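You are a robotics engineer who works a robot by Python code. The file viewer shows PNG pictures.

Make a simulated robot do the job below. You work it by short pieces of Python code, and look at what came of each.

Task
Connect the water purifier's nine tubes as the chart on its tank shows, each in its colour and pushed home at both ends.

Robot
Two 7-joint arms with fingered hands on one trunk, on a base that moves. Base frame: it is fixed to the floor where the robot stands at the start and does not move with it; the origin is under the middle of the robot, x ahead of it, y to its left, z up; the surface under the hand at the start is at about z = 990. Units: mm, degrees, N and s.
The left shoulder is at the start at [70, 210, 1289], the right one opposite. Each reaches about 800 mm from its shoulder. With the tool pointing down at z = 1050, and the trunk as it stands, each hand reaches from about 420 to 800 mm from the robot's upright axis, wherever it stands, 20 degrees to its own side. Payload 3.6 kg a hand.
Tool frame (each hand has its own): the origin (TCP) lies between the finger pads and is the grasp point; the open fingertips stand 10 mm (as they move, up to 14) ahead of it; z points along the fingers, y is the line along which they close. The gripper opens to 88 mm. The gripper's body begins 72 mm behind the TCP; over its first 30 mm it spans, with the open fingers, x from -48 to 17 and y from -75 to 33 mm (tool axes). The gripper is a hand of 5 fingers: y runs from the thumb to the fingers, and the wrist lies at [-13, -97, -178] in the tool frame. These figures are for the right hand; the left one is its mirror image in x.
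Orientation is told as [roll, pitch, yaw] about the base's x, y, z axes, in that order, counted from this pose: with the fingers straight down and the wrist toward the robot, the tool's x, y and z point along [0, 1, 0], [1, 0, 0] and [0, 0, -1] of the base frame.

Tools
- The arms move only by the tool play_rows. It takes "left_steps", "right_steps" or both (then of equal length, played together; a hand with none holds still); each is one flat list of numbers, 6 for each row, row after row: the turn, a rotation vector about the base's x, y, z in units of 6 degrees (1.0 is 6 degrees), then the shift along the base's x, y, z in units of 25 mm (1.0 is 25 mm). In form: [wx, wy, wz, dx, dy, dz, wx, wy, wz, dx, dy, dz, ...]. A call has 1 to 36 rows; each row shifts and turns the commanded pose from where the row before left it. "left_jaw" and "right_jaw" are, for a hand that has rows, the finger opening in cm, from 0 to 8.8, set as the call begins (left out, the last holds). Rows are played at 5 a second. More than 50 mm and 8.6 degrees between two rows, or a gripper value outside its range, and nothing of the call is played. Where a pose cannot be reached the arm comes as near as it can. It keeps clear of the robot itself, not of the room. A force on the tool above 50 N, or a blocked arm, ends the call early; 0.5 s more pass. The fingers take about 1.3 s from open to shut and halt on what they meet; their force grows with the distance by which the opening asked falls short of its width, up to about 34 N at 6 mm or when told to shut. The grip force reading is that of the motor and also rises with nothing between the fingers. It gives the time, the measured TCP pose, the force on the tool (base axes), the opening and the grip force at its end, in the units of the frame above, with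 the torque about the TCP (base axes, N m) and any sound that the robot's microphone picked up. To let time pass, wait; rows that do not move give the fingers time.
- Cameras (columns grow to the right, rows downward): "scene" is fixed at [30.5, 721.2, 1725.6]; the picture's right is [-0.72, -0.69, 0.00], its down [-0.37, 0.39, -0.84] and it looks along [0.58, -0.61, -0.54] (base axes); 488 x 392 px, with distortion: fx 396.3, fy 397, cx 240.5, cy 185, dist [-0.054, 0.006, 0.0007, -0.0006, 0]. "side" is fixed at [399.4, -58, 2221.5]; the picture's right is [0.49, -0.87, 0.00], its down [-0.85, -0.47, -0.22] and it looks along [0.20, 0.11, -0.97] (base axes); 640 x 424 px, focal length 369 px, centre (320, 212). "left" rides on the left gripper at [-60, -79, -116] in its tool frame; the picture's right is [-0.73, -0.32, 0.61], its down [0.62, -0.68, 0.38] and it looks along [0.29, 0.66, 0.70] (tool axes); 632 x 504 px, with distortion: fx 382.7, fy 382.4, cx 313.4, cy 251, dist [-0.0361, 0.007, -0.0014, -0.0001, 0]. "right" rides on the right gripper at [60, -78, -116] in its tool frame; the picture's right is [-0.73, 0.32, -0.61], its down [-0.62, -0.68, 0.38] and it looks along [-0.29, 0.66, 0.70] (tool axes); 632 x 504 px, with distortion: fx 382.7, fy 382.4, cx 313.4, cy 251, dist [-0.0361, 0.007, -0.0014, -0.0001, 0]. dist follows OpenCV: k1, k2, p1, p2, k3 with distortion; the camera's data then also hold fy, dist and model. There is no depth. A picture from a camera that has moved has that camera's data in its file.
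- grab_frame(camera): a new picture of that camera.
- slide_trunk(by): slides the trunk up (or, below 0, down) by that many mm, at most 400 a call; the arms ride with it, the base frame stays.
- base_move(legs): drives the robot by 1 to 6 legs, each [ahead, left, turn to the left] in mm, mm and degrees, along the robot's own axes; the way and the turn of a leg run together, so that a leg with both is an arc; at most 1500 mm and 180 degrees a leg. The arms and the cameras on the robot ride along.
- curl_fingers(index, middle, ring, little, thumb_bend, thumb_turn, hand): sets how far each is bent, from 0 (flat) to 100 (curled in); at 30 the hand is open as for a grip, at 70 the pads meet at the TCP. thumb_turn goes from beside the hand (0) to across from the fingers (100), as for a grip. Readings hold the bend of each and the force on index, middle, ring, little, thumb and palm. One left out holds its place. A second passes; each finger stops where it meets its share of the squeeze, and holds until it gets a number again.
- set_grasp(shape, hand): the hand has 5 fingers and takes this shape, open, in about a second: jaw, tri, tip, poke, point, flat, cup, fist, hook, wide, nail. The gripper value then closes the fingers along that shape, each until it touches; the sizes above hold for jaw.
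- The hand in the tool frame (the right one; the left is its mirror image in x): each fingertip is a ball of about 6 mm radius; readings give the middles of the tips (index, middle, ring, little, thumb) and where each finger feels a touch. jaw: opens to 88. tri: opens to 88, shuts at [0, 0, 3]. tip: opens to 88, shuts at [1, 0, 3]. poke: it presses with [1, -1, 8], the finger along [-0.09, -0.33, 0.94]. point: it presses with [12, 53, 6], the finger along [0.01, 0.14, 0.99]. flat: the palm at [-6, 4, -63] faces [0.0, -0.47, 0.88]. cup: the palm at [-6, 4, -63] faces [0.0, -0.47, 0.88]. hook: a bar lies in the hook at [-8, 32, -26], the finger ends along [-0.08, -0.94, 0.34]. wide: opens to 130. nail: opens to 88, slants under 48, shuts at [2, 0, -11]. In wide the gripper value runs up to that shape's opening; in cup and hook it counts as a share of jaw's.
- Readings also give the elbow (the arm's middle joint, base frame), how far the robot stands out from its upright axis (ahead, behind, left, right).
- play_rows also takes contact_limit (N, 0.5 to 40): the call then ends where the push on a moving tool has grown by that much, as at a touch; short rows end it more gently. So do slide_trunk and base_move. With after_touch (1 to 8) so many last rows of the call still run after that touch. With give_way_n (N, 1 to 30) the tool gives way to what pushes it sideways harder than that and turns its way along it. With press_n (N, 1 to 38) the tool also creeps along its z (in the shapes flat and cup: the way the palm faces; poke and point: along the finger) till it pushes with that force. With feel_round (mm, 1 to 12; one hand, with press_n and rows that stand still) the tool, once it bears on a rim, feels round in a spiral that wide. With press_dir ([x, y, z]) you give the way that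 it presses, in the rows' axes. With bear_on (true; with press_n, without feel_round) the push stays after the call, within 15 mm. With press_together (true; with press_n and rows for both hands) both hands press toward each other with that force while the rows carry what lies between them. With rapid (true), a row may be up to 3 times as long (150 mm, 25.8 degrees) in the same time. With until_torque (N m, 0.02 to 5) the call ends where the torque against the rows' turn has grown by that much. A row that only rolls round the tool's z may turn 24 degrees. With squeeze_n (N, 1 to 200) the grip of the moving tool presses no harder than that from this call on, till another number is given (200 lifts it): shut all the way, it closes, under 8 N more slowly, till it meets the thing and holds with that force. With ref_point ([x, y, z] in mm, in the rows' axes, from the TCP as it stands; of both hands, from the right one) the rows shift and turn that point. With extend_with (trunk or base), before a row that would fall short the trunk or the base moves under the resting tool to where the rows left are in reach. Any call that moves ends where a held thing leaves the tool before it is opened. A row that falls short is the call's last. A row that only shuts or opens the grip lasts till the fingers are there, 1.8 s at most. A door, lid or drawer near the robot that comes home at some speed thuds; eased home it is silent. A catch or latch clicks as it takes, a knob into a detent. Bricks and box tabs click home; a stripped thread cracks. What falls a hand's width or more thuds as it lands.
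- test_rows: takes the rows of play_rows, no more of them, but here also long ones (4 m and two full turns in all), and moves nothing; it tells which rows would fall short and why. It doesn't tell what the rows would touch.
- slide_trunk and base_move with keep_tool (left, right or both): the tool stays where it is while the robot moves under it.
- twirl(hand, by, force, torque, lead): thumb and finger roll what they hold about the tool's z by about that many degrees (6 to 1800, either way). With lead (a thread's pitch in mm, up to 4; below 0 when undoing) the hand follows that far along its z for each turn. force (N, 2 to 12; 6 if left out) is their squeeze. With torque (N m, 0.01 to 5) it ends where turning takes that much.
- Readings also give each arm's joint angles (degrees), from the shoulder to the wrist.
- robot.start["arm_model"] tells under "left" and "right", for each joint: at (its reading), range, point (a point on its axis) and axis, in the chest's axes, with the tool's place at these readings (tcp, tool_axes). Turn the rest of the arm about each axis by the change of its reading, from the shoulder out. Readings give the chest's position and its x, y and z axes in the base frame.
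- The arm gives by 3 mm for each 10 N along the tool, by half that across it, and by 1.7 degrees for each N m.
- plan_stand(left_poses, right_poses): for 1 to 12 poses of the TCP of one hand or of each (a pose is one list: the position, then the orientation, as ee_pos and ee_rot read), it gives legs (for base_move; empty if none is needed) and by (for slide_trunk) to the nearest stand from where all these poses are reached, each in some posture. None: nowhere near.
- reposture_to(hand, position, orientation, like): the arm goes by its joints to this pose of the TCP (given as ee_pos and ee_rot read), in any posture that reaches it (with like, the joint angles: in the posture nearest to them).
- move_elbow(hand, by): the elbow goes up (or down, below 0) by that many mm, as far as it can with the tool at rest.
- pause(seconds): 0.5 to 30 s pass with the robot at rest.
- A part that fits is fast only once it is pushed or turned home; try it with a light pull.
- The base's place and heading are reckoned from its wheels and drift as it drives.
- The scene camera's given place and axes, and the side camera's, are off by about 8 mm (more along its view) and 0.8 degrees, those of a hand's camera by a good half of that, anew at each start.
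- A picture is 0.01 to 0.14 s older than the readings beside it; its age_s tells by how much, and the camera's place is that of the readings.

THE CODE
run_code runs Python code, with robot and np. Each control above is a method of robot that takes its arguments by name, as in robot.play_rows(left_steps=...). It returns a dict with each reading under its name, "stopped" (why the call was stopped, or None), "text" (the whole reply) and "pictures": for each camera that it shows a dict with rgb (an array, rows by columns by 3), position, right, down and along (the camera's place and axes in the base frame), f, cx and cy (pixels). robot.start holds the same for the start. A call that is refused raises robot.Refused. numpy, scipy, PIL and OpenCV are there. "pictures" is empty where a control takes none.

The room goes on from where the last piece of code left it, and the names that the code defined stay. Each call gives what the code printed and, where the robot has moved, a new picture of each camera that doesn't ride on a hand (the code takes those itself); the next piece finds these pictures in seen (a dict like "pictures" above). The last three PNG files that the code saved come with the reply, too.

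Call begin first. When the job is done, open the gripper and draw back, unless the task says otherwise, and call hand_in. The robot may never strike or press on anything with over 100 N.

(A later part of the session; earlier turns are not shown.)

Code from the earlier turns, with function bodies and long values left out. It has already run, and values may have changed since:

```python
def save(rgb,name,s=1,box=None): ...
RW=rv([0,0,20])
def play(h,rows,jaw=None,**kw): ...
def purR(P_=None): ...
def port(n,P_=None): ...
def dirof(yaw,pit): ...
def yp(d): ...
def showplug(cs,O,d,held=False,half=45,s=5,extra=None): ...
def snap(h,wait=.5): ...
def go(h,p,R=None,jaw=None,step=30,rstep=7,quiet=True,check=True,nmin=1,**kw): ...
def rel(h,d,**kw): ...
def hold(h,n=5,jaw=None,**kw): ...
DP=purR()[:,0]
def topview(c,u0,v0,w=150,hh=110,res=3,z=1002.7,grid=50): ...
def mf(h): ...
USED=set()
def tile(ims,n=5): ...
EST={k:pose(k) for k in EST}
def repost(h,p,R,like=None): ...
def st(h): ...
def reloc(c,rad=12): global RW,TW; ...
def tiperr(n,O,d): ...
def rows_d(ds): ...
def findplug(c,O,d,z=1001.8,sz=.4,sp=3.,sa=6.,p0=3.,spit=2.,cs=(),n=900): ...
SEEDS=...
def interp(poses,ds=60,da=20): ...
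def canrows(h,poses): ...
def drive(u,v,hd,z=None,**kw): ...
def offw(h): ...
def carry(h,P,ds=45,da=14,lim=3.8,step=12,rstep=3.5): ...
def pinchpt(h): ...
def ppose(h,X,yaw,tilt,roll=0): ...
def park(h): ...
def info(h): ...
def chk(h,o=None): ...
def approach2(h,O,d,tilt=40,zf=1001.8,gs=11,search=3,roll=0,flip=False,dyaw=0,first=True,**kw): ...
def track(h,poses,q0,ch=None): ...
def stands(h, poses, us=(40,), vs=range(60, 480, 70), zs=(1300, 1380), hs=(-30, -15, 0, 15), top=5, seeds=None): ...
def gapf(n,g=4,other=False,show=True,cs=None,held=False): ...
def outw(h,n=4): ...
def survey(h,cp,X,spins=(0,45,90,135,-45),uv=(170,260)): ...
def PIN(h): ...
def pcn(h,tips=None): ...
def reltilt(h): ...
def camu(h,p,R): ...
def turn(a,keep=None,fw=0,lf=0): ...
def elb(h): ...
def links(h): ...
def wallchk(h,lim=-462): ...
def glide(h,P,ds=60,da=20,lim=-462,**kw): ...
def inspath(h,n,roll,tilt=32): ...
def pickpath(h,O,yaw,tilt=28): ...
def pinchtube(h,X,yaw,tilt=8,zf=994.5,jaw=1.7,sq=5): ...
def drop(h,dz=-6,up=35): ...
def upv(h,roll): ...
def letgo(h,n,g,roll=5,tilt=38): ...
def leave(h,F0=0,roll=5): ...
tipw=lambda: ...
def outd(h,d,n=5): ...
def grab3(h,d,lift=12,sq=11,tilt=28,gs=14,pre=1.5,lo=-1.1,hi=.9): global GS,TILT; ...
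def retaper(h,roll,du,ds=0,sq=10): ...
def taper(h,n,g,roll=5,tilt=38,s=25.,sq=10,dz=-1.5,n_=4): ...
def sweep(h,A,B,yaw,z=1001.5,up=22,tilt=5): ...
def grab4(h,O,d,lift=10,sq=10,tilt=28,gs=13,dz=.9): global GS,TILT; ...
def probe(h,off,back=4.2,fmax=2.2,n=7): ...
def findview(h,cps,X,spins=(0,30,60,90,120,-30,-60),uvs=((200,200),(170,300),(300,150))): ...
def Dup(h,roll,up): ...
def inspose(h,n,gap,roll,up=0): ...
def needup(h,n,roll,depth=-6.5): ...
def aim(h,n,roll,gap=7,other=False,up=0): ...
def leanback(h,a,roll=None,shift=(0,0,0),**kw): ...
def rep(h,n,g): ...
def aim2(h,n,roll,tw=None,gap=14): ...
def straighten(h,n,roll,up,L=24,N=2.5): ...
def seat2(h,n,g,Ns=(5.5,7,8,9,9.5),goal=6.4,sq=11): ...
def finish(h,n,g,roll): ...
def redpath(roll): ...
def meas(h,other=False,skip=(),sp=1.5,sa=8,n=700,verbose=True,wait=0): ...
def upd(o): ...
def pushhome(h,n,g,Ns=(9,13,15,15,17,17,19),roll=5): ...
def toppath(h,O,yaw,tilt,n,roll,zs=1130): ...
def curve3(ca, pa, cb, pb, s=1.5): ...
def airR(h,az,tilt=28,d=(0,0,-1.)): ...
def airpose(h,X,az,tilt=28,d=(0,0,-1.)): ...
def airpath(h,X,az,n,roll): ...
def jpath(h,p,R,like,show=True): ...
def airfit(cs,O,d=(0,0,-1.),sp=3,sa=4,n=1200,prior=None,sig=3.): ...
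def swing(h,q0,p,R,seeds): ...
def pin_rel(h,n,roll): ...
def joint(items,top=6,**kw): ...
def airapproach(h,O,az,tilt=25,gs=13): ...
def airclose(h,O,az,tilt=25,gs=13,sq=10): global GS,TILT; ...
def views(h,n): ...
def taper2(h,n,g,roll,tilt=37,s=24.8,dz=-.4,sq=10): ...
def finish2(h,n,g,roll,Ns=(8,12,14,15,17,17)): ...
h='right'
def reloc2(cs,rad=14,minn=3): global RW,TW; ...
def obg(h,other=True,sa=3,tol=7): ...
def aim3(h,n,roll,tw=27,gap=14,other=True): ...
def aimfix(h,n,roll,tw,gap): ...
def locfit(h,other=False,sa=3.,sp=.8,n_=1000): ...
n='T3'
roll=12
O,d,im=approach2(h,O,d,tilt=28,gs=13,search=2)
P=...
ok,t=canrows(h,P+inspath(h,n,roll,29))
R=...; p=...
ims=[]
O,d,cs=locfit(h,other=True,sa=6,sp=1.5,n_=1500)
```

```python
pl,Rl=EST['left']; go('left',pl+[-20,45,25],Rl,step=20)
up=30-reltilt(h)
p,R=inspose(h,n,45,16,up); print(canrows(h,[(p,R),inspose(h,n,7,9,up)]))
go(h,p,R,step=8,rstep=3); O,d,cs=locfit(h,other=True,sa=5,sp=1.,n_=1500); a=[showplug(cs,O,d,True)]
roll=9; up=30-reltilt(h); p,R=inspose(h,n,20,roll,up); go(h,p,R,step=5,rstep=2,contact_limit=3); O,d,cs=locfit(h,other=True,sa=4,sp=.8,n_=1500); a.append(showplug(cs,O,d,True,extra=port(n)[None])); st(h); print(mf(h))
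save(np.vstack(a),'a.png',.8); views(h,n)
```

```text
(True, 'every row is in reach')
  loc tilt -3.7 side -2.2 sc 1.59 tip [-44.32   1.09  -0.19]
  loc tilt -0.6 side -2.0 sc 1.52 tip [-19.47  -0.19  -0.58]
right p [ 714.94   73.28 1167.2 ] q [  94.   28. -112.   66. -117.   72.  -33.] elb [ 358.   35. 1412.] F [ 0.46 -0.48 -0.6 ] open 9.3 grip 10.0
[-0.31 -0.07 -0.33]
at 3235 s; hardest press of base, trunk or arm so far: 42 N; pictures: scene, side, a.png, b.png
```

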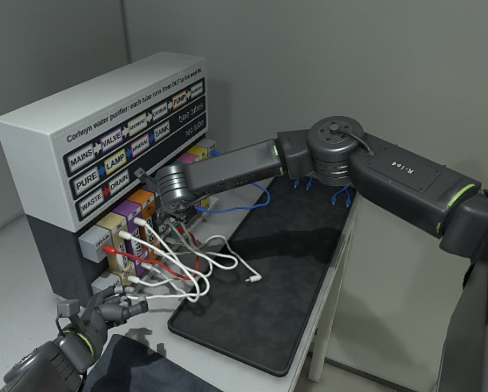

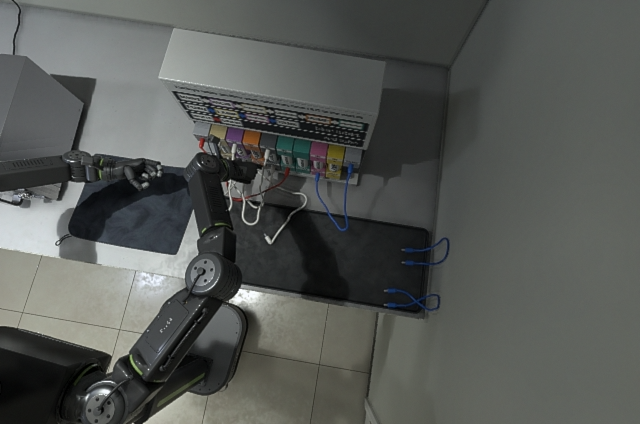

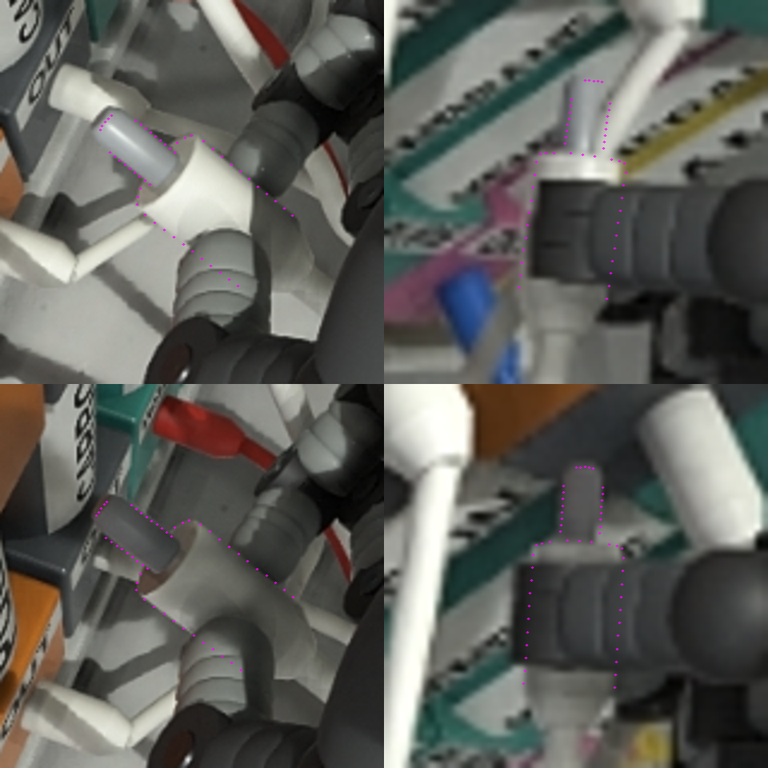

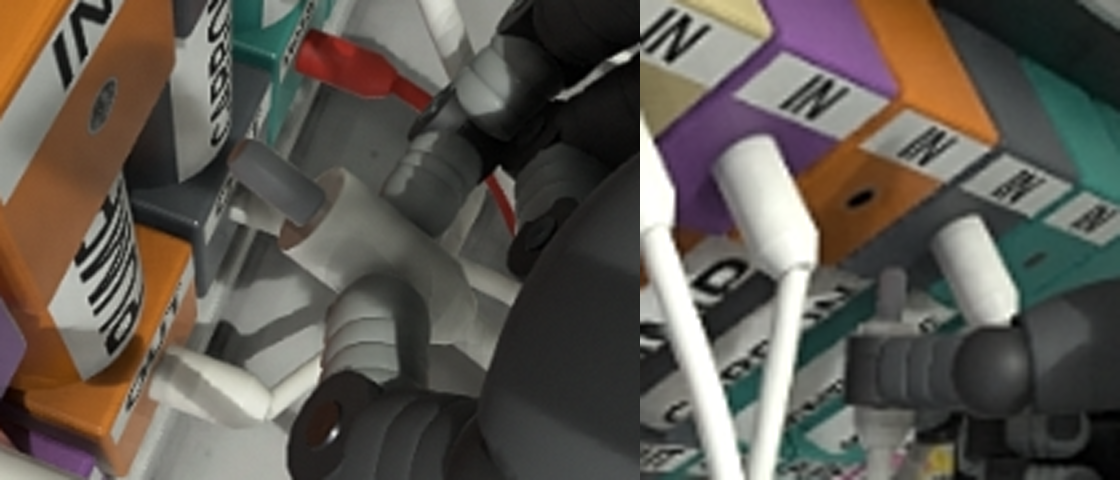

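```python
e=tiperr(n,O,d); Rp=purR()
o=play(h,rows_d([Rp@np.array([-e[0]-7,-e[1],-e[2]+.4])/6]*6)+[[0]*6]*2); print(mf(h))
E=[]
for k in range(2): O,d,cs=locfit(h,other=True,sa=3,sp=.8,n_=1500); E.append(tiperr(n,O,d))
save(showplug(cs,O,d,True,extra=port(n)[None]),'a.png',.8); e=np.mean(E,0)-[0,0,.4]
def feed2(h,n,e,fmax=1.2,sq=10,N=8):
    hold(h,3); F0=mf(h); Rp=purR()
    play(h,rows_d([Rp@np.array([-e[0]-3,-e[1],-e[2]])/3]*3)+[[0]*6]*2); adv=-3
    for k in range(N):
        o=play(h,rows_d([DP*.5]*2)+[[0]*6]*3,squeeze_n=sq); chk(h,o); adv+=1.; f=Rp.T@(mf(h)-F0); print('   adv %.1f'%adv,np.round(f,1))
        if -f[0]>fmax: break
    return adv
adv=feed2(h,n,e); O,d,cs=locfit(h,other=True,sa=4,sp=.8,n_=1500); views(h,n)
```

```text
[ 0.01  0.05 -0.05]
  loc tilt -1.4 side -2.7 sc 1.58 tip [-7.42  1.89  0.08]
  loc tilt -1.9 side -3.1 sc 1.60 tip [-7.53  2.02  0.25]
   adv -2.0 [-0.  -0.2 -0. ]
   adv -1.0 [-0.  -0.2  0.3]
   adv 0.0 [ 0.1 -0.7  0.3]
   adv 1.0 [-0.4 -0.4  0.3]
   adv 2.0 [-0.8  0.  -0.1]
   adv 3.0 [-2.8  0.1 -0.4]
  loc tilt -1.9 side -5.7 sc 1.33 tip [2.26 0.64 1.09]
at 3248 s; hardest press of base, trunk or arm so far: 42 N; pictures: scene, side, a.png, b.png
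```

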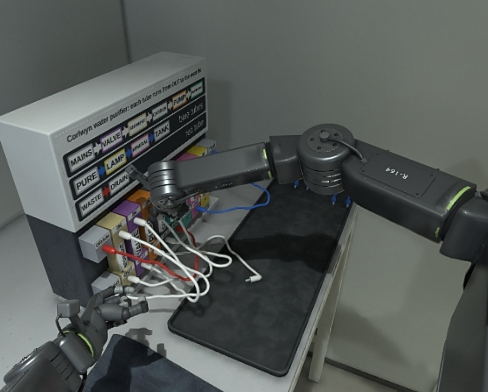

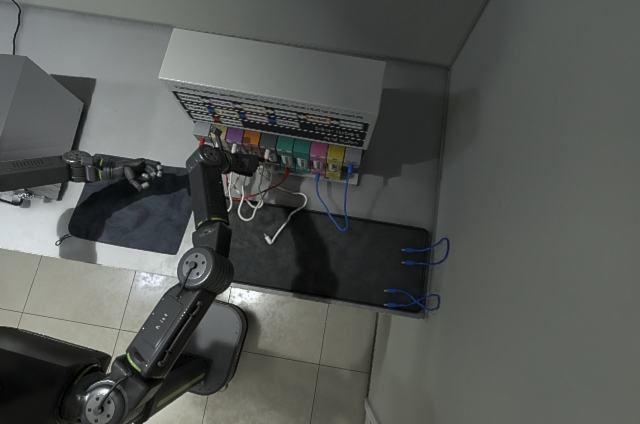

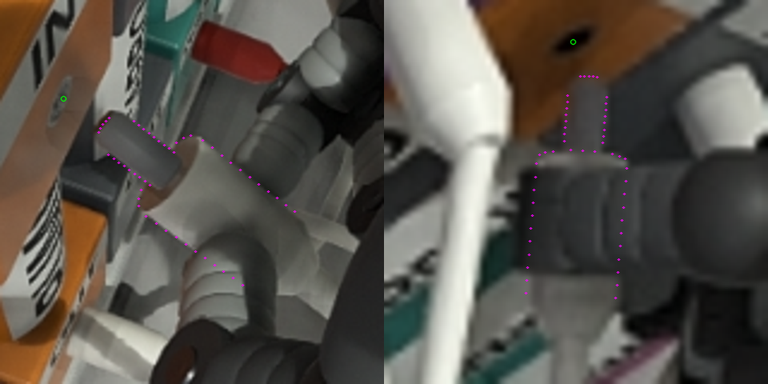

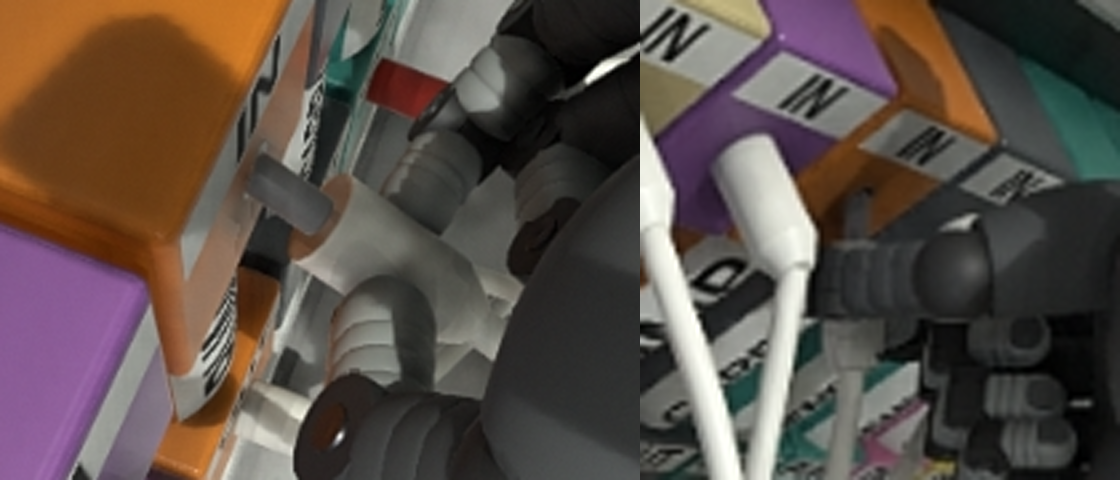

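```python
U=upv(h,roll); print(pin_rel(h,n,roll)); ims=[]
o=play(h,rows_d([U*7/12]*12)+[[0]*6]*3,press_n=2.2,press_dir=[float(x) for x in RW@DP]); chk(h,o); snap(h,0); print(pin_rel(h,n,roll),np.round(mf(h),1)); c1=snap(h,0)
views(h,n); info(h)
```

```text
[-19.8 -11.5  -1.7]
[-20.8  -4.7  -2.1] [-2.5  1.  -1.8]
   bend [74.0, 100.0] [50.0, 100.0] I [3.2, 9.2, -11.4] M [-6.6, -1.5, -49.6] T [2.0, -12.2, -11.8] ff [7.2, 0.0, 7.9] touch [[1.9, 5.4, -9.5], [3.5, -8.0, -9.1]]
at 3251 s; hardest press of base, trunk or arm so far: 42 N; pictures: scene, side, b.png
```

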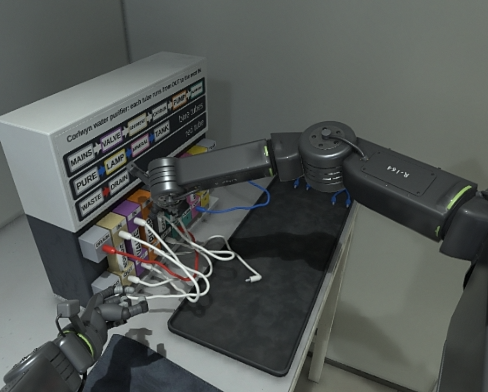

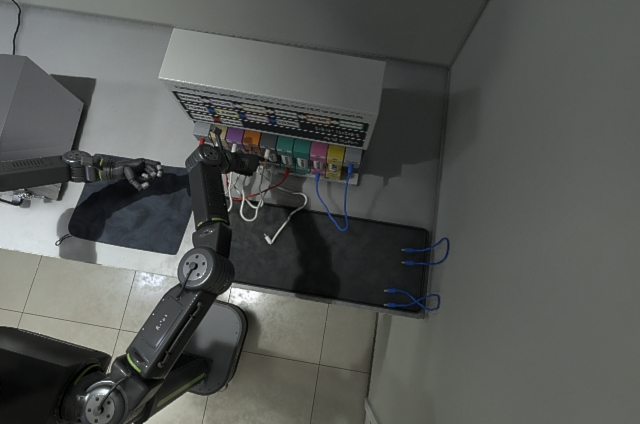

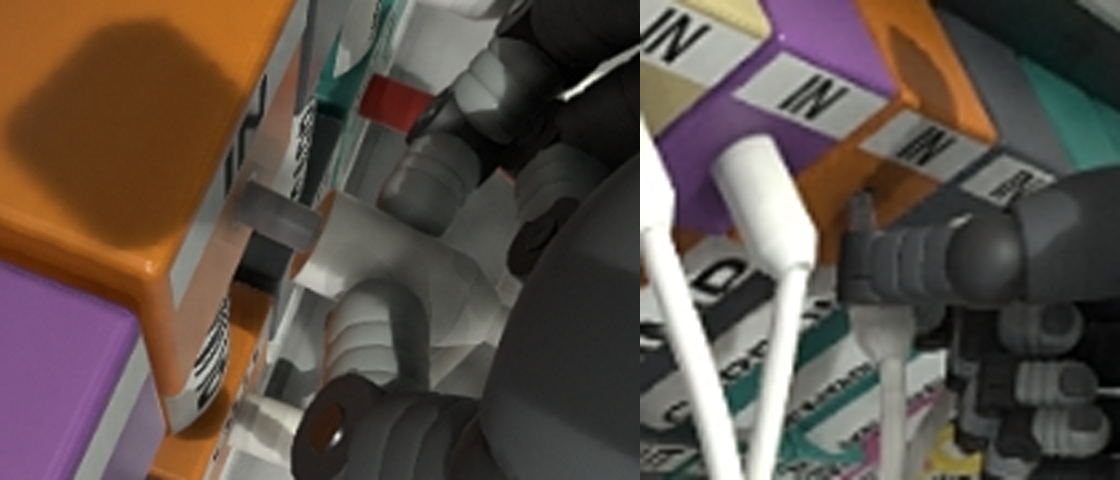

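```python
O,d,cs=locfit(h,other=True,sa=12,sp=2.,n_=2000); up=np.degrees(np.arcsin(d@U)); print('up',up,'out',offw(h),outw(h)); a=showplug(cs,O,d,True)
rise=np.clip(24*np.sin(np.radians(up-2)),0,7.5)
o=play(h,rows_d([U*rise/12]*12)+[[0]*6]*3,press_n=2.2,press_dir=[float(x) for x in RW@DP]); chk(h,o); g=rep(h,n,10.5); print(pin_rel(h,n,roll)); info(h)
views(h,n); save(a,'a.png',.7)
```

```text
loc tilt 6.0 side -9.4 sc 1.41 tip [2.24 1.71 3.16]
up 23.515835555759736 out 3.447046646402307 4.176001893490028
   gap 8.5 [2.  1.4] sc 1.76 s 11.9 ff 7.3 8.4
     pinch [-20.3  -0.8   3.3] F [-1.6  1.3 -2.1] dff -1.1 cam -20
[-20.9   2.1  -1.5]
   bend [74.0, 100.0] [50.0, 100.0] I [2.9, 8.8, -10.3] M [-6.6, -1.5, -49.6] T [3.4, -11.9, -12.0] ff [7.3, 0.1, 8.4] touch [[1.8, 5.8, -8.7], [3.0, -7.2, -6.2]]
at 3256 s; hardest press of base, trunk or arm so far: 42 N; pictures: scene, side, b.png, a.png
```

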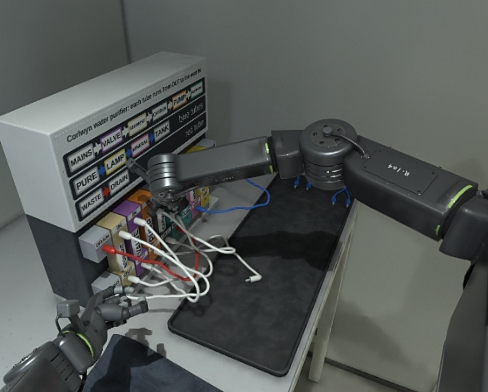

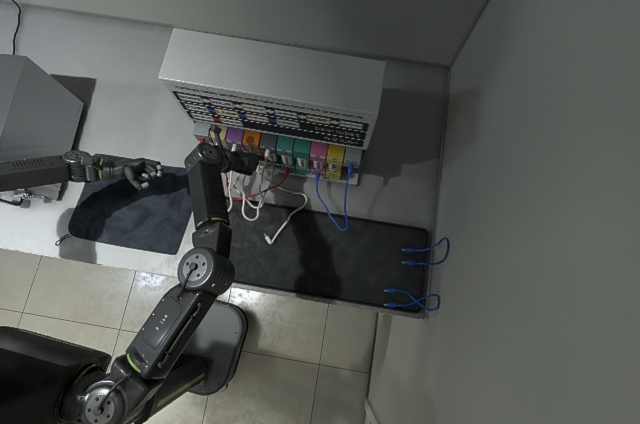

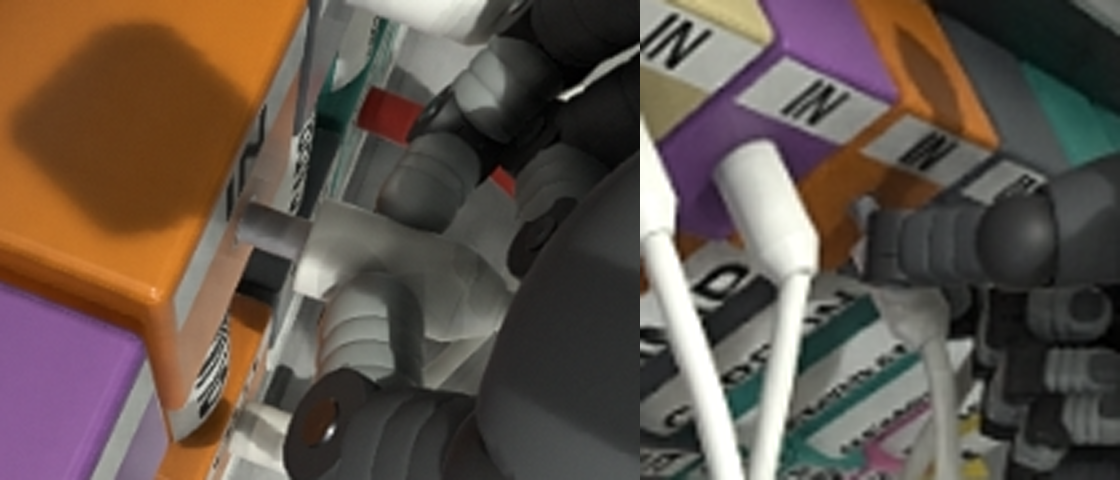

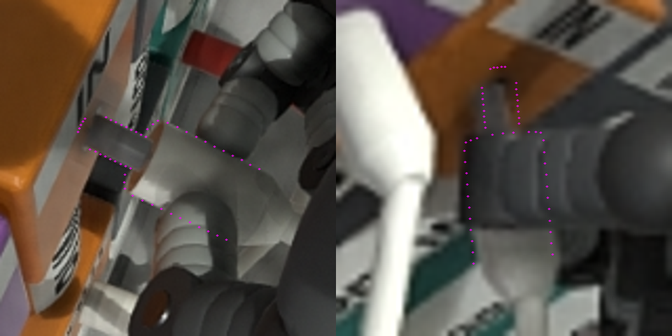

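```python
play(h,rows_d([[0,.2,-.35]]*2)+[[0]*6]*2); g=seat2(h,n,g,Ns=(5.5,6.5,7.5,8.5,9)); info(h); views(h,n)
if g<6.6:
    g,ok,F0=finish2(h,n,g,roll); views(h,n)
```

```text
wig adv 2.6 F [-4.8  0.4 -1.7] []
   gap 7.3 [4.8 3.4] sc 1.83 s 11.0 ff 9.0 9.3
     pinch [-18.3  -2.7   1.8] F [-4.8  0.2 -1.7] dff -0.3 cam -18
   wig adv 3.7 F [-5.3  0.6 -1.3] []
   gap 3.9 [1.5 3.5] sc 1.92 s 10.8 ff 9.0 9.3
     pinch [-14.8  -0.7   4.4] F [-5.3  0.5 -1.3] dff -0.3 cam -15
   bend [74.0, 100.0] [50.0, 100.0] I [3.9, 10.0, -11.3] M [-6.6, -1.5, -49.6] T [4.5, -10.5, -11.8] ff [9.0, 0.0, 9.3] touch [[2.8, 5.7, -7.6], [3.6, -6.7, -6.3]]
   gap 5.6 [1.2 2.8] sc 1.89 s 28.0 ff 0.1 0.0
   out 5.625981310718324 F [-3.1 -1.  -0.1] pin [-32.   -0.7  -0.5] [9.4, 0.0, 0.0, 0.1, 7.8, 0.0]
   out 6.135715459751081 F [-0.6 -1.   0.6] pin [-31.7  -0.6  -0.7] [4.8, 0.0, 0.1, 0.1, 3.8, 0.0]
   out 3.3318176130047625 F [-1.2 -1.6  0.2] pin [-31.1  -2.7   0.2] [6.0, 0.0, 0.1, 0.0, 4.0, 0.1]
Traceback (most recent call last):
  File "code407", line 3, in <module>
    g,ok,F0=finish2(h,n,g,roll); views(h,n)
            ~~~~~~~^^^^^^^^^^^^
  File "code372", line 15, in finish2
    F0=taper2(h,n,g,roll); g=gapf(n,g,held=True)
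  File "code372", line 10, in taper2
    if k==2: raise RuntimeError('taper grip off')
             ^^^^^^^^^^^^^^^^^^^^^^^^^^^^^^^^^^^^
RuntimeError: taper grip off
at 3301 s; hardest press of base, trunk or arm so far: 42 N; pictures: scene, side, b.png
```

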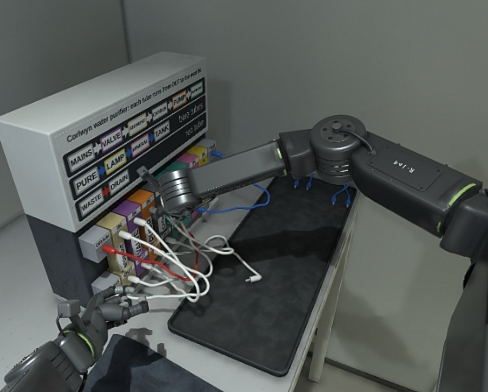

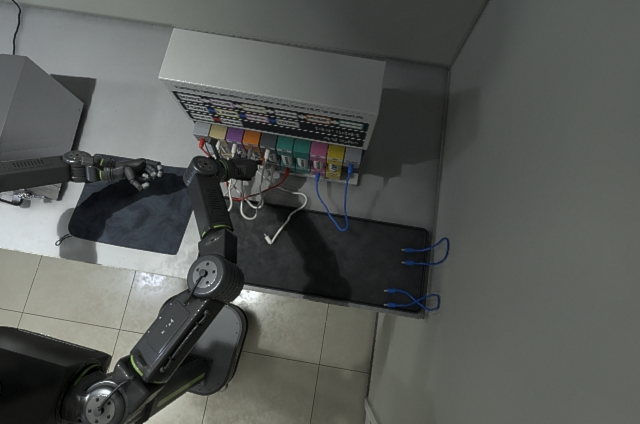

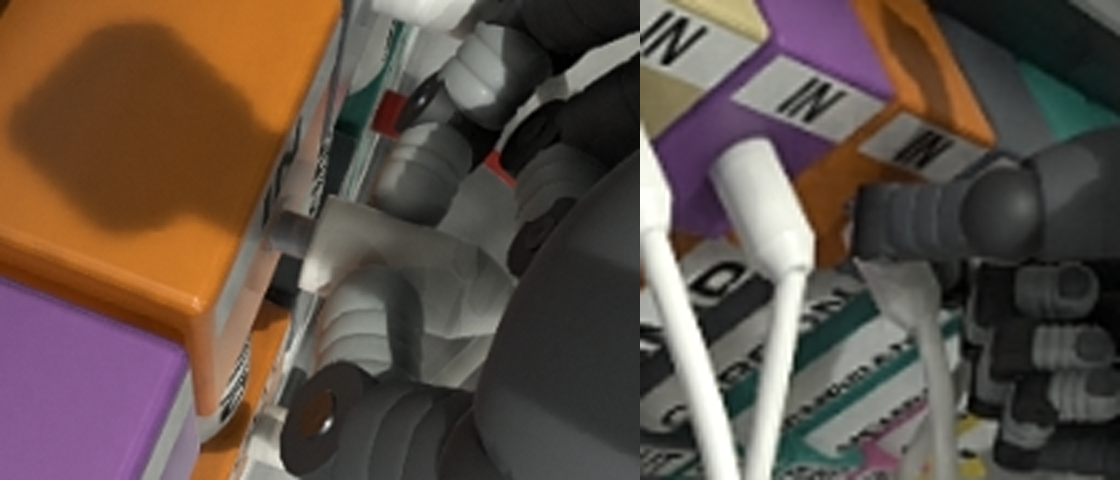

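```python
hold(h,4,jaw=1.9); rel(h,[0,-.6,0],step=1); w,F0=retaper(h,roll,-.8); snap(h,0); print(pin_rel(h,n,roll)); g=gapf(n,5.6,held=True)
if w is not None and -1<w<3.2:
    g,ok=pushhome(h,n,g,Ns=(8,12,14,15,17,17)); print(pin_rel(h,n,roll))
    if ok: leave(h,F0,roll); g=gapf(n,0.)
views(h,n)
```

```text
bend [74.0, 100.0] [50.0, 100.0] I [5.1, 7.7, -9.6] M [-7.0, -1.9, -49.4] T [2.2, -10.2, -10.2] ff [11.7, 0.0, 8.2] touch [[7.0, 4.4, -5.6], [5.5, -8.5, -7.3]]
   out 2.388552229889239 F [-4.3 -1.5 -0.1]
[-33.1  -4.   -2. ]
   gap 5.8 [-0.2  1.9] sc 2.00 s 25.2 ff 11.7 8.2
   wig adv 2.4 F [-7.9 -1.6  0.1] []
   gap 4.3 [-0.   2.1] sc 1.92 s 26.2 ff 14.2 8.8
   wig adv 2.6 F [-12.3  -1.9  -0.3] []
   gap 3.1 [2.  2.5] sc 1.78 s 25.7 ff 16.2 9.7
HEARD snap
   wig adv 3.6 F [-11.9  -2.9  -1.9] []
   gap -0.3 [-1.1 -3.8] sc 1.76 s 25.5 ff 16.6 9.6
HOME T3 gap -0.3
[-24.5  -2.7  -1.8]
   gap -0.1 [-0.9 -0.4] sc 2.32 s 38.8 ff 0.1 0.0
at 3326 s; hardest press of base, trunk or arm so far: 42 N; pictures: scene, side, b.png
```

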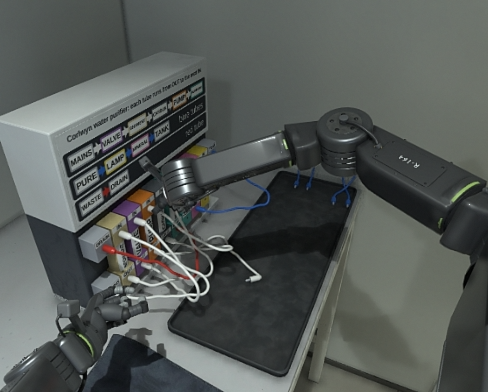

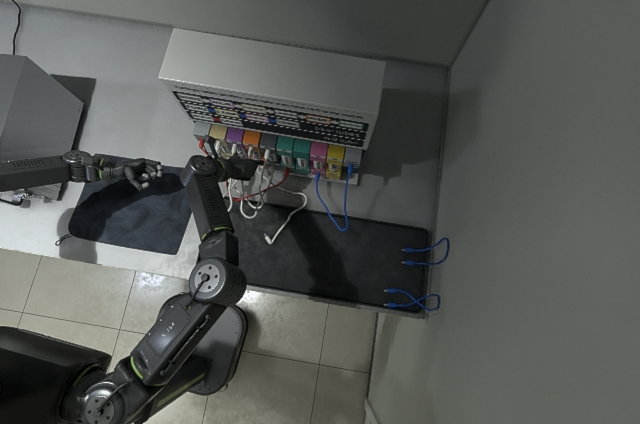

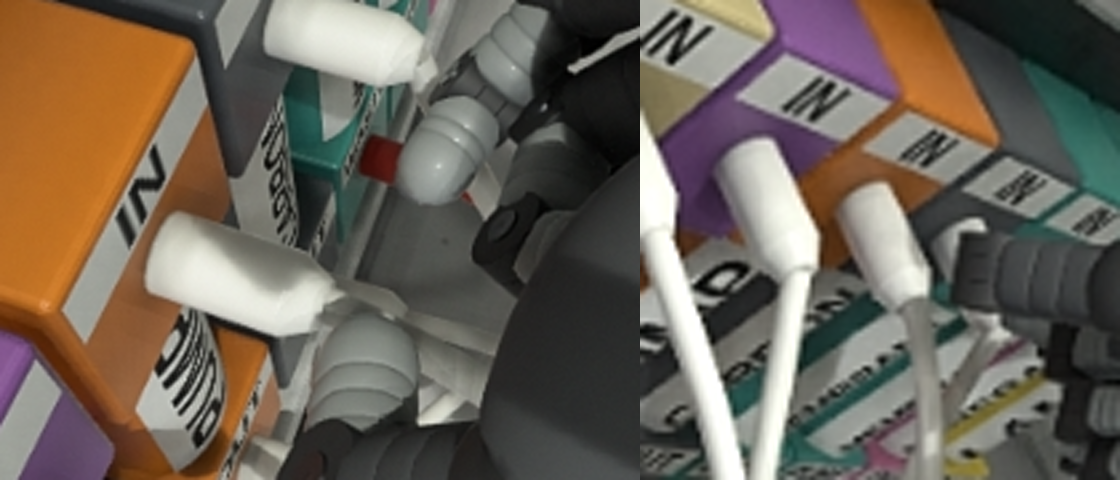

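```python
rel(h,[-30,0,25],step=10,contact_limit=5); p,R=ppose(h,[590,20,1250],-1.4,32,45); glide(h,[(p,R)]); st(h)
pl,Rl=EST['left']; go('left',pl+[-90,80,70],Rl,step=30); st('left'); print(sorted(USED))
kw=dict(vs=range(-110,260,60),zs=(1300,1400),hs=(-60,-45,-30,-15,0))
for tilt_ in (-15,-5,5):
    PP=[ppose(h,(548,-420,1080),96,tilt_),ppose(h,(548,-467,1002),96,tilt_),ppose(h,(520,-330,1015),96,tilt_)]
    print(tilt_,stands(h,interp(PP),top=6,seeds=SEEDS,**kw))
PP=[ppose('left',(548,-420,1080),-84,20),ppose('left',(548,-467,1002),-84,20),ppose('left',(520,-330,1015),-84,20)]
print('left',stands('left',interp(PP),top=6,seeds=SEEDS,**kw))
```

```text
right p [ 593.75   24.53 1241.8 ] q [ 107.   65. -110.   97.  -93.   61.  -40.] elb [ 209.  -99. 1434.] F [-0.07 -0.19  0.1 ] open 22.9 grip 0.1
left p [ 509.78  388.01 1289.5 ] q [ 119.   45. -141.  112. -136.  -25.  -33.] elb [ 357.  784. 1493.] F [ 0.59  1.06 -0.2 ] open 32.3 grip 0.1
['B0', 'B1', 'B2', 'B3', 'B4', 'B5', 'B7', 'T0', 'T1', 'T2', 'T3', 'T4', 'T9']
-15 [(49, 40, 130, 1400, 0), (41, 40, 70, 1400, 0), (40, 40, 190, 1300, 0), (39, 40, 70, 1400, -15), (38, 40, 130, 1300, 0), (38, 40, 130, 1300, -15)]
-5 [(-1, 40, 190, 1300, 0), (-1, 40, 130, 1400, 0), (-1, 40, 130, 1300, 0), (-1, 40, 130, 1300, -15), (-1, 40, 70, 1400, 0), (-1, 40, 70, 1400, -15)]
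5 [(-1, 40, 130, 1400, 0), (-1, 40, 130, 1300, 0), (-1, 40, 130, 1300, -15), (-1, 40, 70, 1400, 0), (-1, 40, 70, 1400, -15), (-1, 40, 70, 1300, 0)]
left [(14, 40, -110, 1400, -30), (13, 40, -110, 1300, -30), (12, 40, 10, 1300, -45), (11, 40, -50, 1400, -45), (10, 40, -50, 1300, -45), (9, 40, 70, 1300, -60)]
at 3333 s; hardest press of base, trunk or arm so far: 42 N; pictures: scene, side
```

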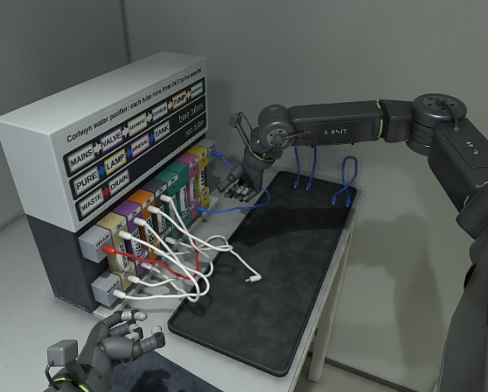

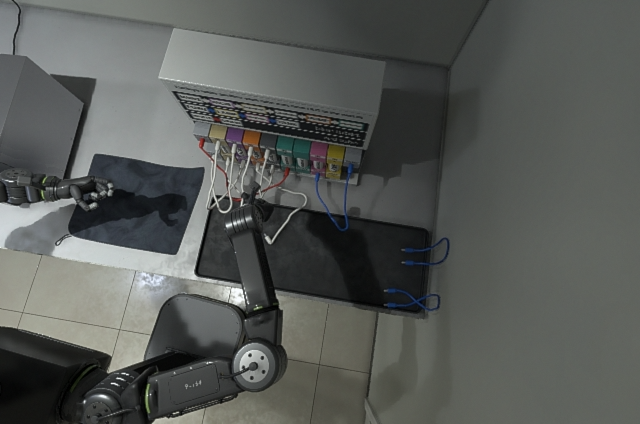

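```python
park('right'); park('left'); drive(40,130,0,1390,contact_limit=15)
p,R=findview('right',[(480,-200,1260),(480,-170,1280),(460,-150,1280)],(740,-120,1120),uvs=((200,200),(250,150),(300,150)))
glide('right',[(p,R)]); cr=snap('right'); reloc(cr); st('right'); save(cr['rgb'],'a.png',1.3)
c=survey('right',np.array([440,-300,1240.]),np.array([480,-440,1002.]),uv=(200,230)); st('right'); save(c['rgb'],'b.png',1.5); save(topview(c,480,-420,140,150,res=2.6),'c.png'); cA=c
```

```text
chest [  38.2   135.01 1392.2 ] heading -0.2
view (480, -200, 1260) (200, 200) 0 [ 589. -208. 1154.]
reloc 5 [ 1.33 -3.72 -0.23 -0.03  0.01  0.17] res 0.05 chest [  37.75  128.64 1391.6 ]
right p [ 589.48 -210.08 1154.5 ] q [  88.   81. -112.  105. -143.    9.  -90.] elb [ 181. -380. 1380.] F [-0.8  -0.46  0.  ] open 22.9 grip 0.2
right p [ 413.76 -352.2  1100.9 ] q [  68.   94.  -93.  124. -136.   82.  -25.] elb [ 113. -389. 1381.] F [ 0.15 -0.48 -0.6 ] open 22.9 grip 0.1
at 3363 s; hardest press of base, trunk or arm so far: 42 N; pictures: scene, side, a.png, b.png, c.png
```

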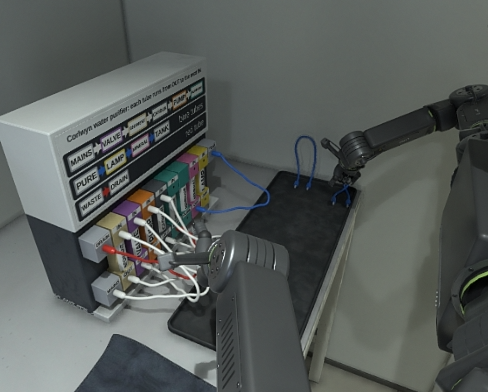

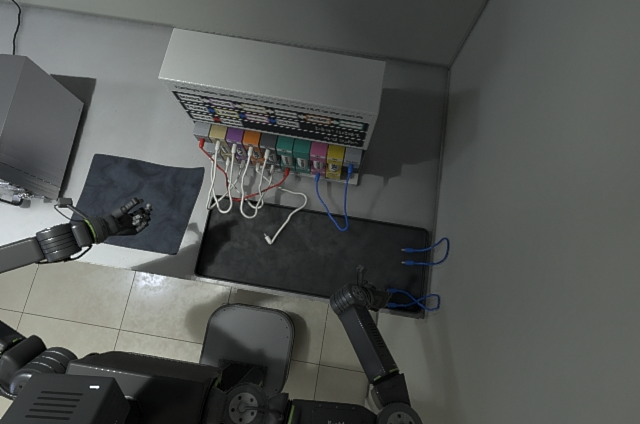

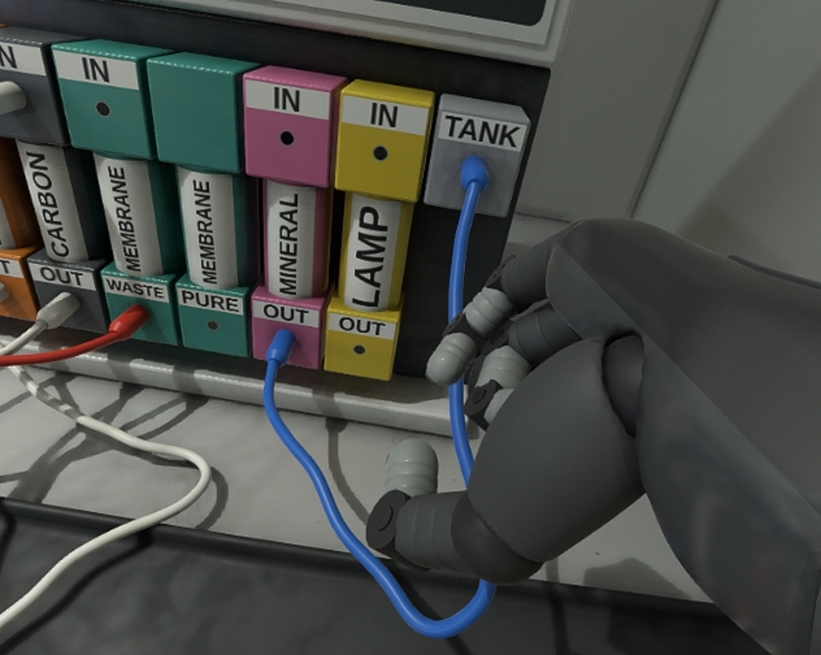

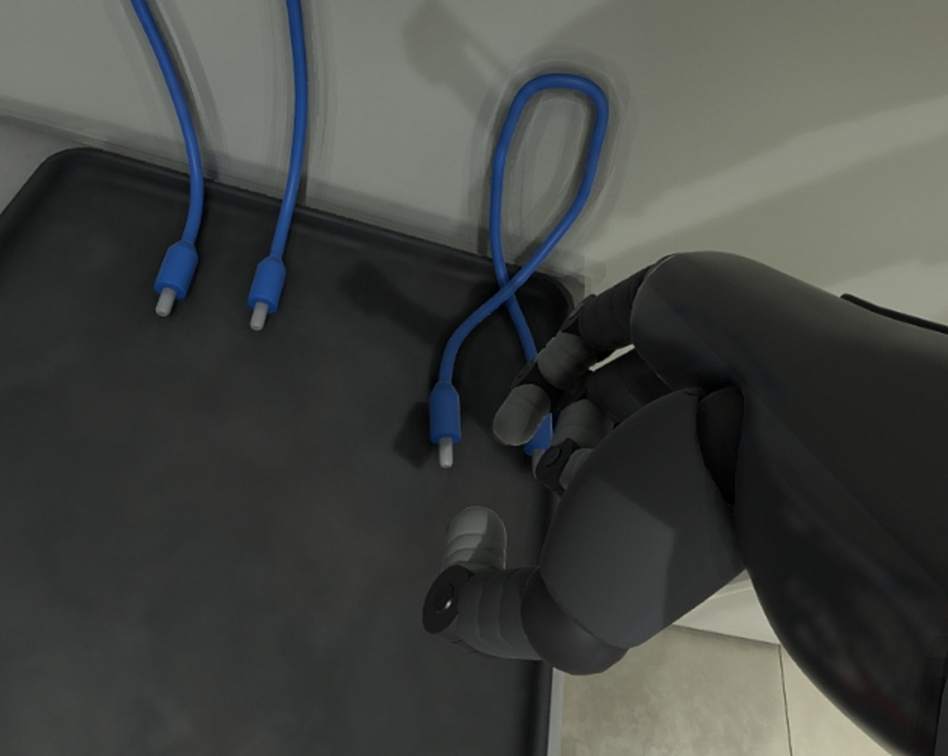

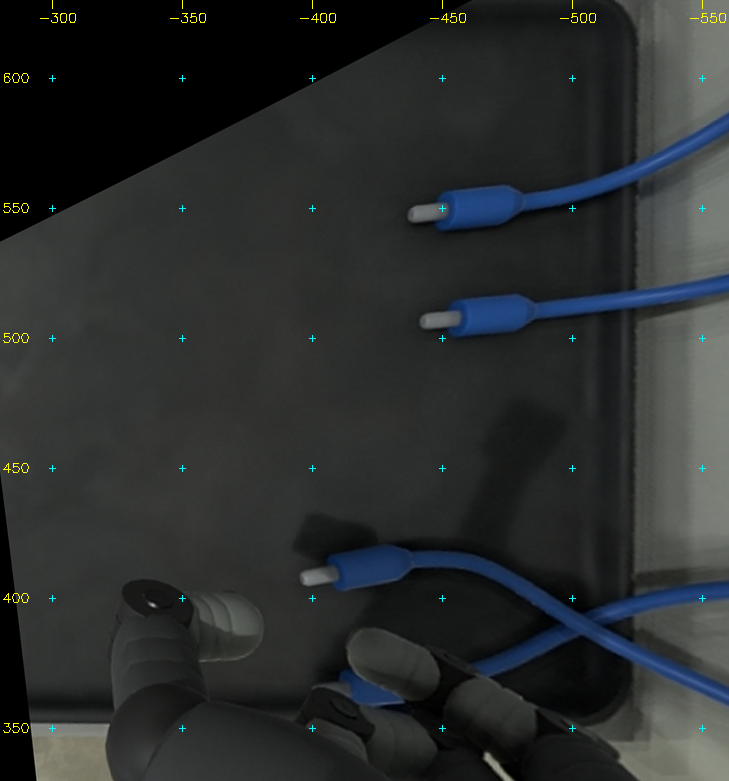

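```python
O,d,sb=findplug(cA,np.array([508,-456,1001.8]),dirof(96,2.5),sp=2.5,spit=5); Ob,db=O,d
X=O-13*d
PP=[ppose(h,(480,-300,1160),96,-15),ppose(h,X+[0,40,50],96,-15),ppose(h,X,96,-15),ppose(h,(480,-300,1012),96,-15)]
w,Qs,Es=track(h,interp(PP),SEEDS)
for i in np.argsort(-w)[:3]: print(round(w[i]),np.round(Qs[0,i]),np.round(Qs[4,i]),np.round(Es[:,i,1].min()))
print(canrows(h,[(np.array([480,-280,1200.]),EST[h][1])]+PP))
q1=jpath(h,*ppose(h,(480,-270,1200),96,-15),Qs[0,w.argmax()])
```

```text
plug [ 508.13 -456.07 1001.15] [95.1 -1.8] score 2.18
23 [ 37.  94. -52. 121.  52. -49.  33.] [ 31.  80. -59.  77.  74. -23.  -6.] -389.0
23 [ 44.  94. -58. 121.  52. -50.  33.] [ 37.  80. -66.  77.  75. -22.  -5.] -389.0
23 [ 84.  93. -96. 121.  52. -52.  31.] [ 65.  81. -99.  77.  77. -18.  -2.] -389.0
(False, 'right hand would fall short: row 1, 2, 3, 21 (row 1: joint 6 at its end (1 is at the shoulder); short by 47.0 mm and 0.0 degrees; another posture of the arm reaches the last pose; with extend_with the robot looks for a place from which the rows are in reach)')
margin [18.] [ 38.  93. -44. 126.  55. -59.  34.]
  tcp [ 411. -352. 1101.] wrist [ 355. -264. 1275.] elbow [ 113. -389. 1384.]
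  tcp [ 433. -231. 1103.] wrist [ 361. -263. 1290.] elbow [ 115. -389. 1386.]
  tcp [ 477. -151. 1175.] wrist [ 367. -261. 1305.] elbow [ 117. -389. 1389.]
  tcp [ 532. -152. 1256.] wrist [ 371. -259. 1320.] elbow [ 119. -389. 1391.]
  tcp [ 567. -212. 1284.] wrist [ 375. -256. 1335.] elbow [ 121. -389. 1393.]
  tcp [ 552. -269. 1247.] wrist [ 379. -254. 1351.] elbow [ 123. -389. 1395.]
  tcp [ 481. -275. 1191.] wrist [ 381. -251. 1366.] elbow [ 124. -388. 1397.]
at 3363 s; hardest press of base, trunk or arm so far: 42 N; pictures: scene, side
```

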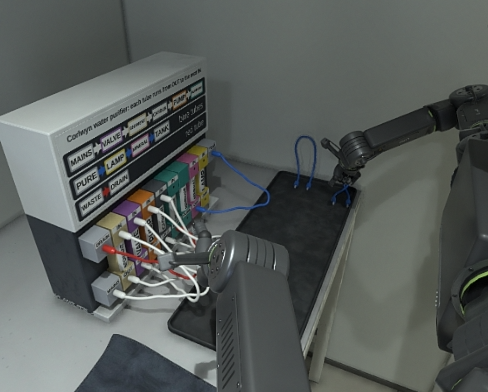

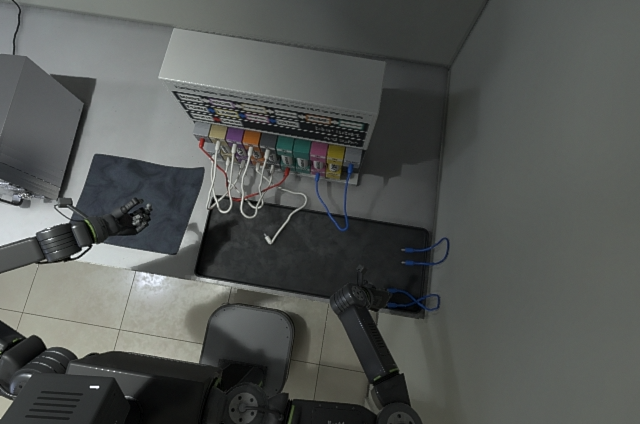

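```python
p,R=ppose(h,(520,-310,1150),96,-15); q1=jpath(h,p,R,[60,82,-75,110,55,-50,30]); 
repost(h,p,R,like=q1); hold(h,3,jaw=2.0,squeeze_n=20)
ok,t=canrows(h,PP[1:]); print(ok,t)
if ok:
    glide(h,[ppose(h,X+[0,35,45],96,-15)]); c=snap(h); st(h); O,d,sb=findplug(c,O,d,sp=2,spit=5); save(c['rgb'],'a.png',1.5); save(showplug([c],O,d),'b.png',.7)
```

```text
margin [31.] [ 61.  86. -74. 111.  53. -50.  28.]
  tcp [ 411. -352. 1101.] wrist [ 355. -264. 1275.] elbow [ 113. -389. 1384.]
  tcp [ 432. -243. 1091.] wrist [ 367. -269. 1281.] elbow [ 120. -389. 1383.]
  tcp [ 481. -170. 1147.] wrist [ 378. -273. 1288.] elbow [ 126. -388. 1381.]
  tcp [ 545. -175. 1214.] wrist [ 390. -278. 1294.] elbow [ 132. -388. 1379.]
  tcp [ 588. -240. 1237.] wrist [ 401. -282. 1301.] elbow [ 138. -387. 1378.]
  tcp [ 581. -305. 1200.] wrist [ 411. -287. 1308.] elbow [ 144. -386. 1375.]
  tcp [ 521. -315. 1141.] wrist [ 421. -291. 1316.] elbow [ 150. -385. 1373.]
right p [ 520.01 -315.26 1141.2 ] q [ 68.  87. -80. 112.  54. -50.  28.] elb [ 145. -385. 1377.] F [-0.27 -1.07 -0.2 ] open 22.9 grip 0.0
True every row is in reach
right p [ 510.83 -438.63 1034.5 ] q [ 57.  84. -87.  84.  68. -22.   6.] elb [ 156. -384. 1358.] F [0.2  0.57 0.9 ] open 21.2 grip 0.1
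  plug [ 508.53 -457.33 1001.04] [93.4 -2.1] score 1.87
at 3372 s; hardest press of base, trunk or arm so far: 42 N; pictures: scene, side, a.png, b.png
```

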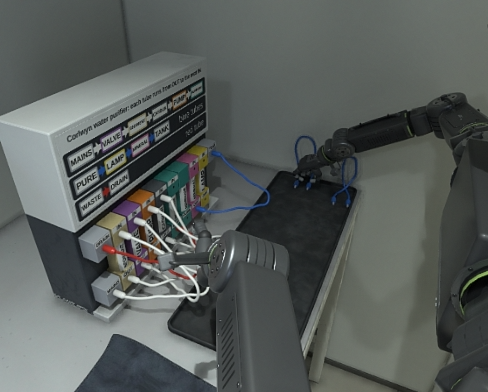

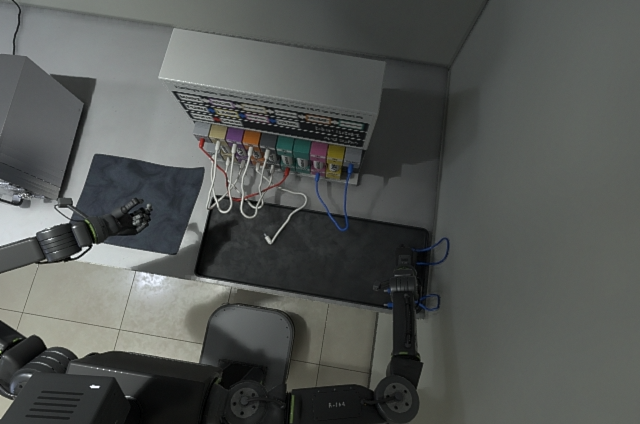

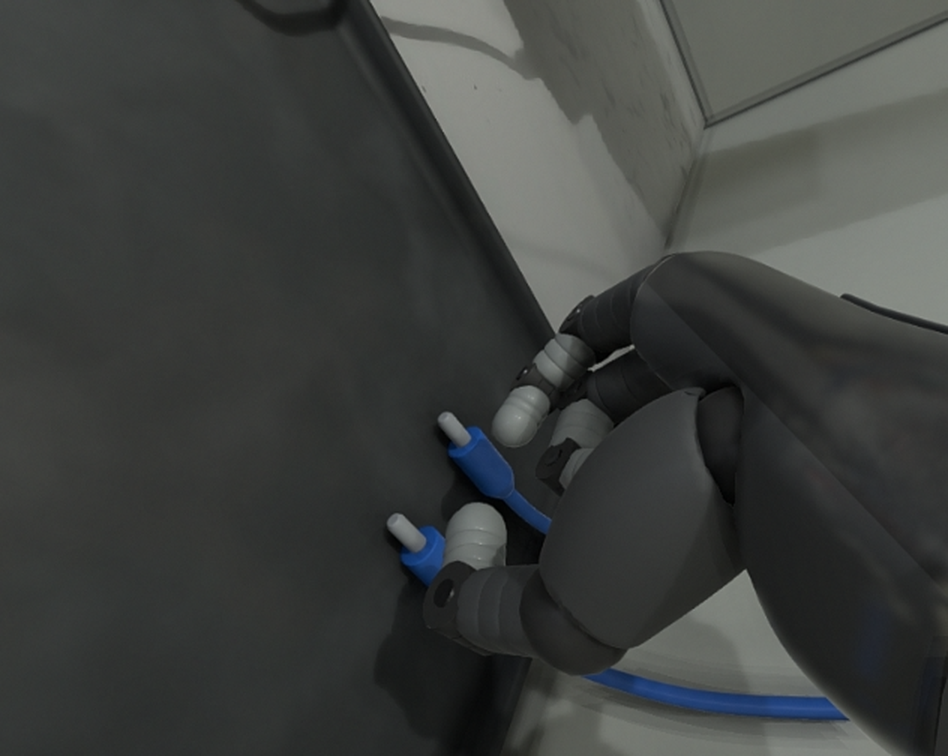

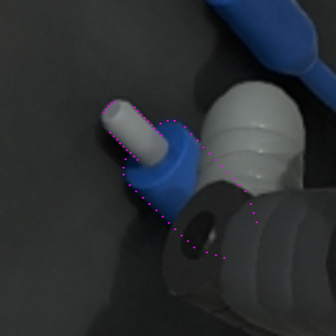

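```python
X=O-12*d; glide(h,[ppose(h,X+[0,8,24],yp(d)[0],-13)]); ims=[]
O,d,im=approach2(h,O,d,tilt=-13,gs=12,first=False,spit=5); st(h); wallchk(h,-462); save(im,'a.png',.8)
if pinchpt(h)[2]<1004: O,d,cs=grab4(h,O,d,lift=6,tilt=-13,gs=12); save(ims[-1],'b.png',.8)
```

```text
plug [ 508.93 -457.51 1001.09] [93.2 -3. ] score 2.02
  touch 1.8 [2.0, 0.0, 0.0, 0.0, 0.0, 0.1] [[4.8, 13.1, -4.3], None, None, None, None] z 999.2
  plug [ 510.12 -457.74 1001.06] [92.6 -3. ] score 2.08
right p [ 509.6  -474.57  992.4 ] q [ 52.  78. -87.  68.  94. -17. -18.] elb [ 182. -372. 1332.] F [0.28 1.7  1.8 ] open 19.7 grip 0.2
   z 1003.3 axis 1001.7 [0.1, 0.0, 0.0, 0.0, 0.0]
   ff [8.3, 0.1, 0.1, 0.0, 8.4] op 8.9
  t3387 tip [ 509.6 -444.2 1006.4] yp [91.5 -2.7] tilt -10.1 side 1.7 s 12.9 out 1.1 sc 2.06 ff 8.4 0.0 8.2 op 8.9
at 3387 s; hardest press of base, trunk or arm so far: 42 N; pictures: scene, side, a.png, b.png
```

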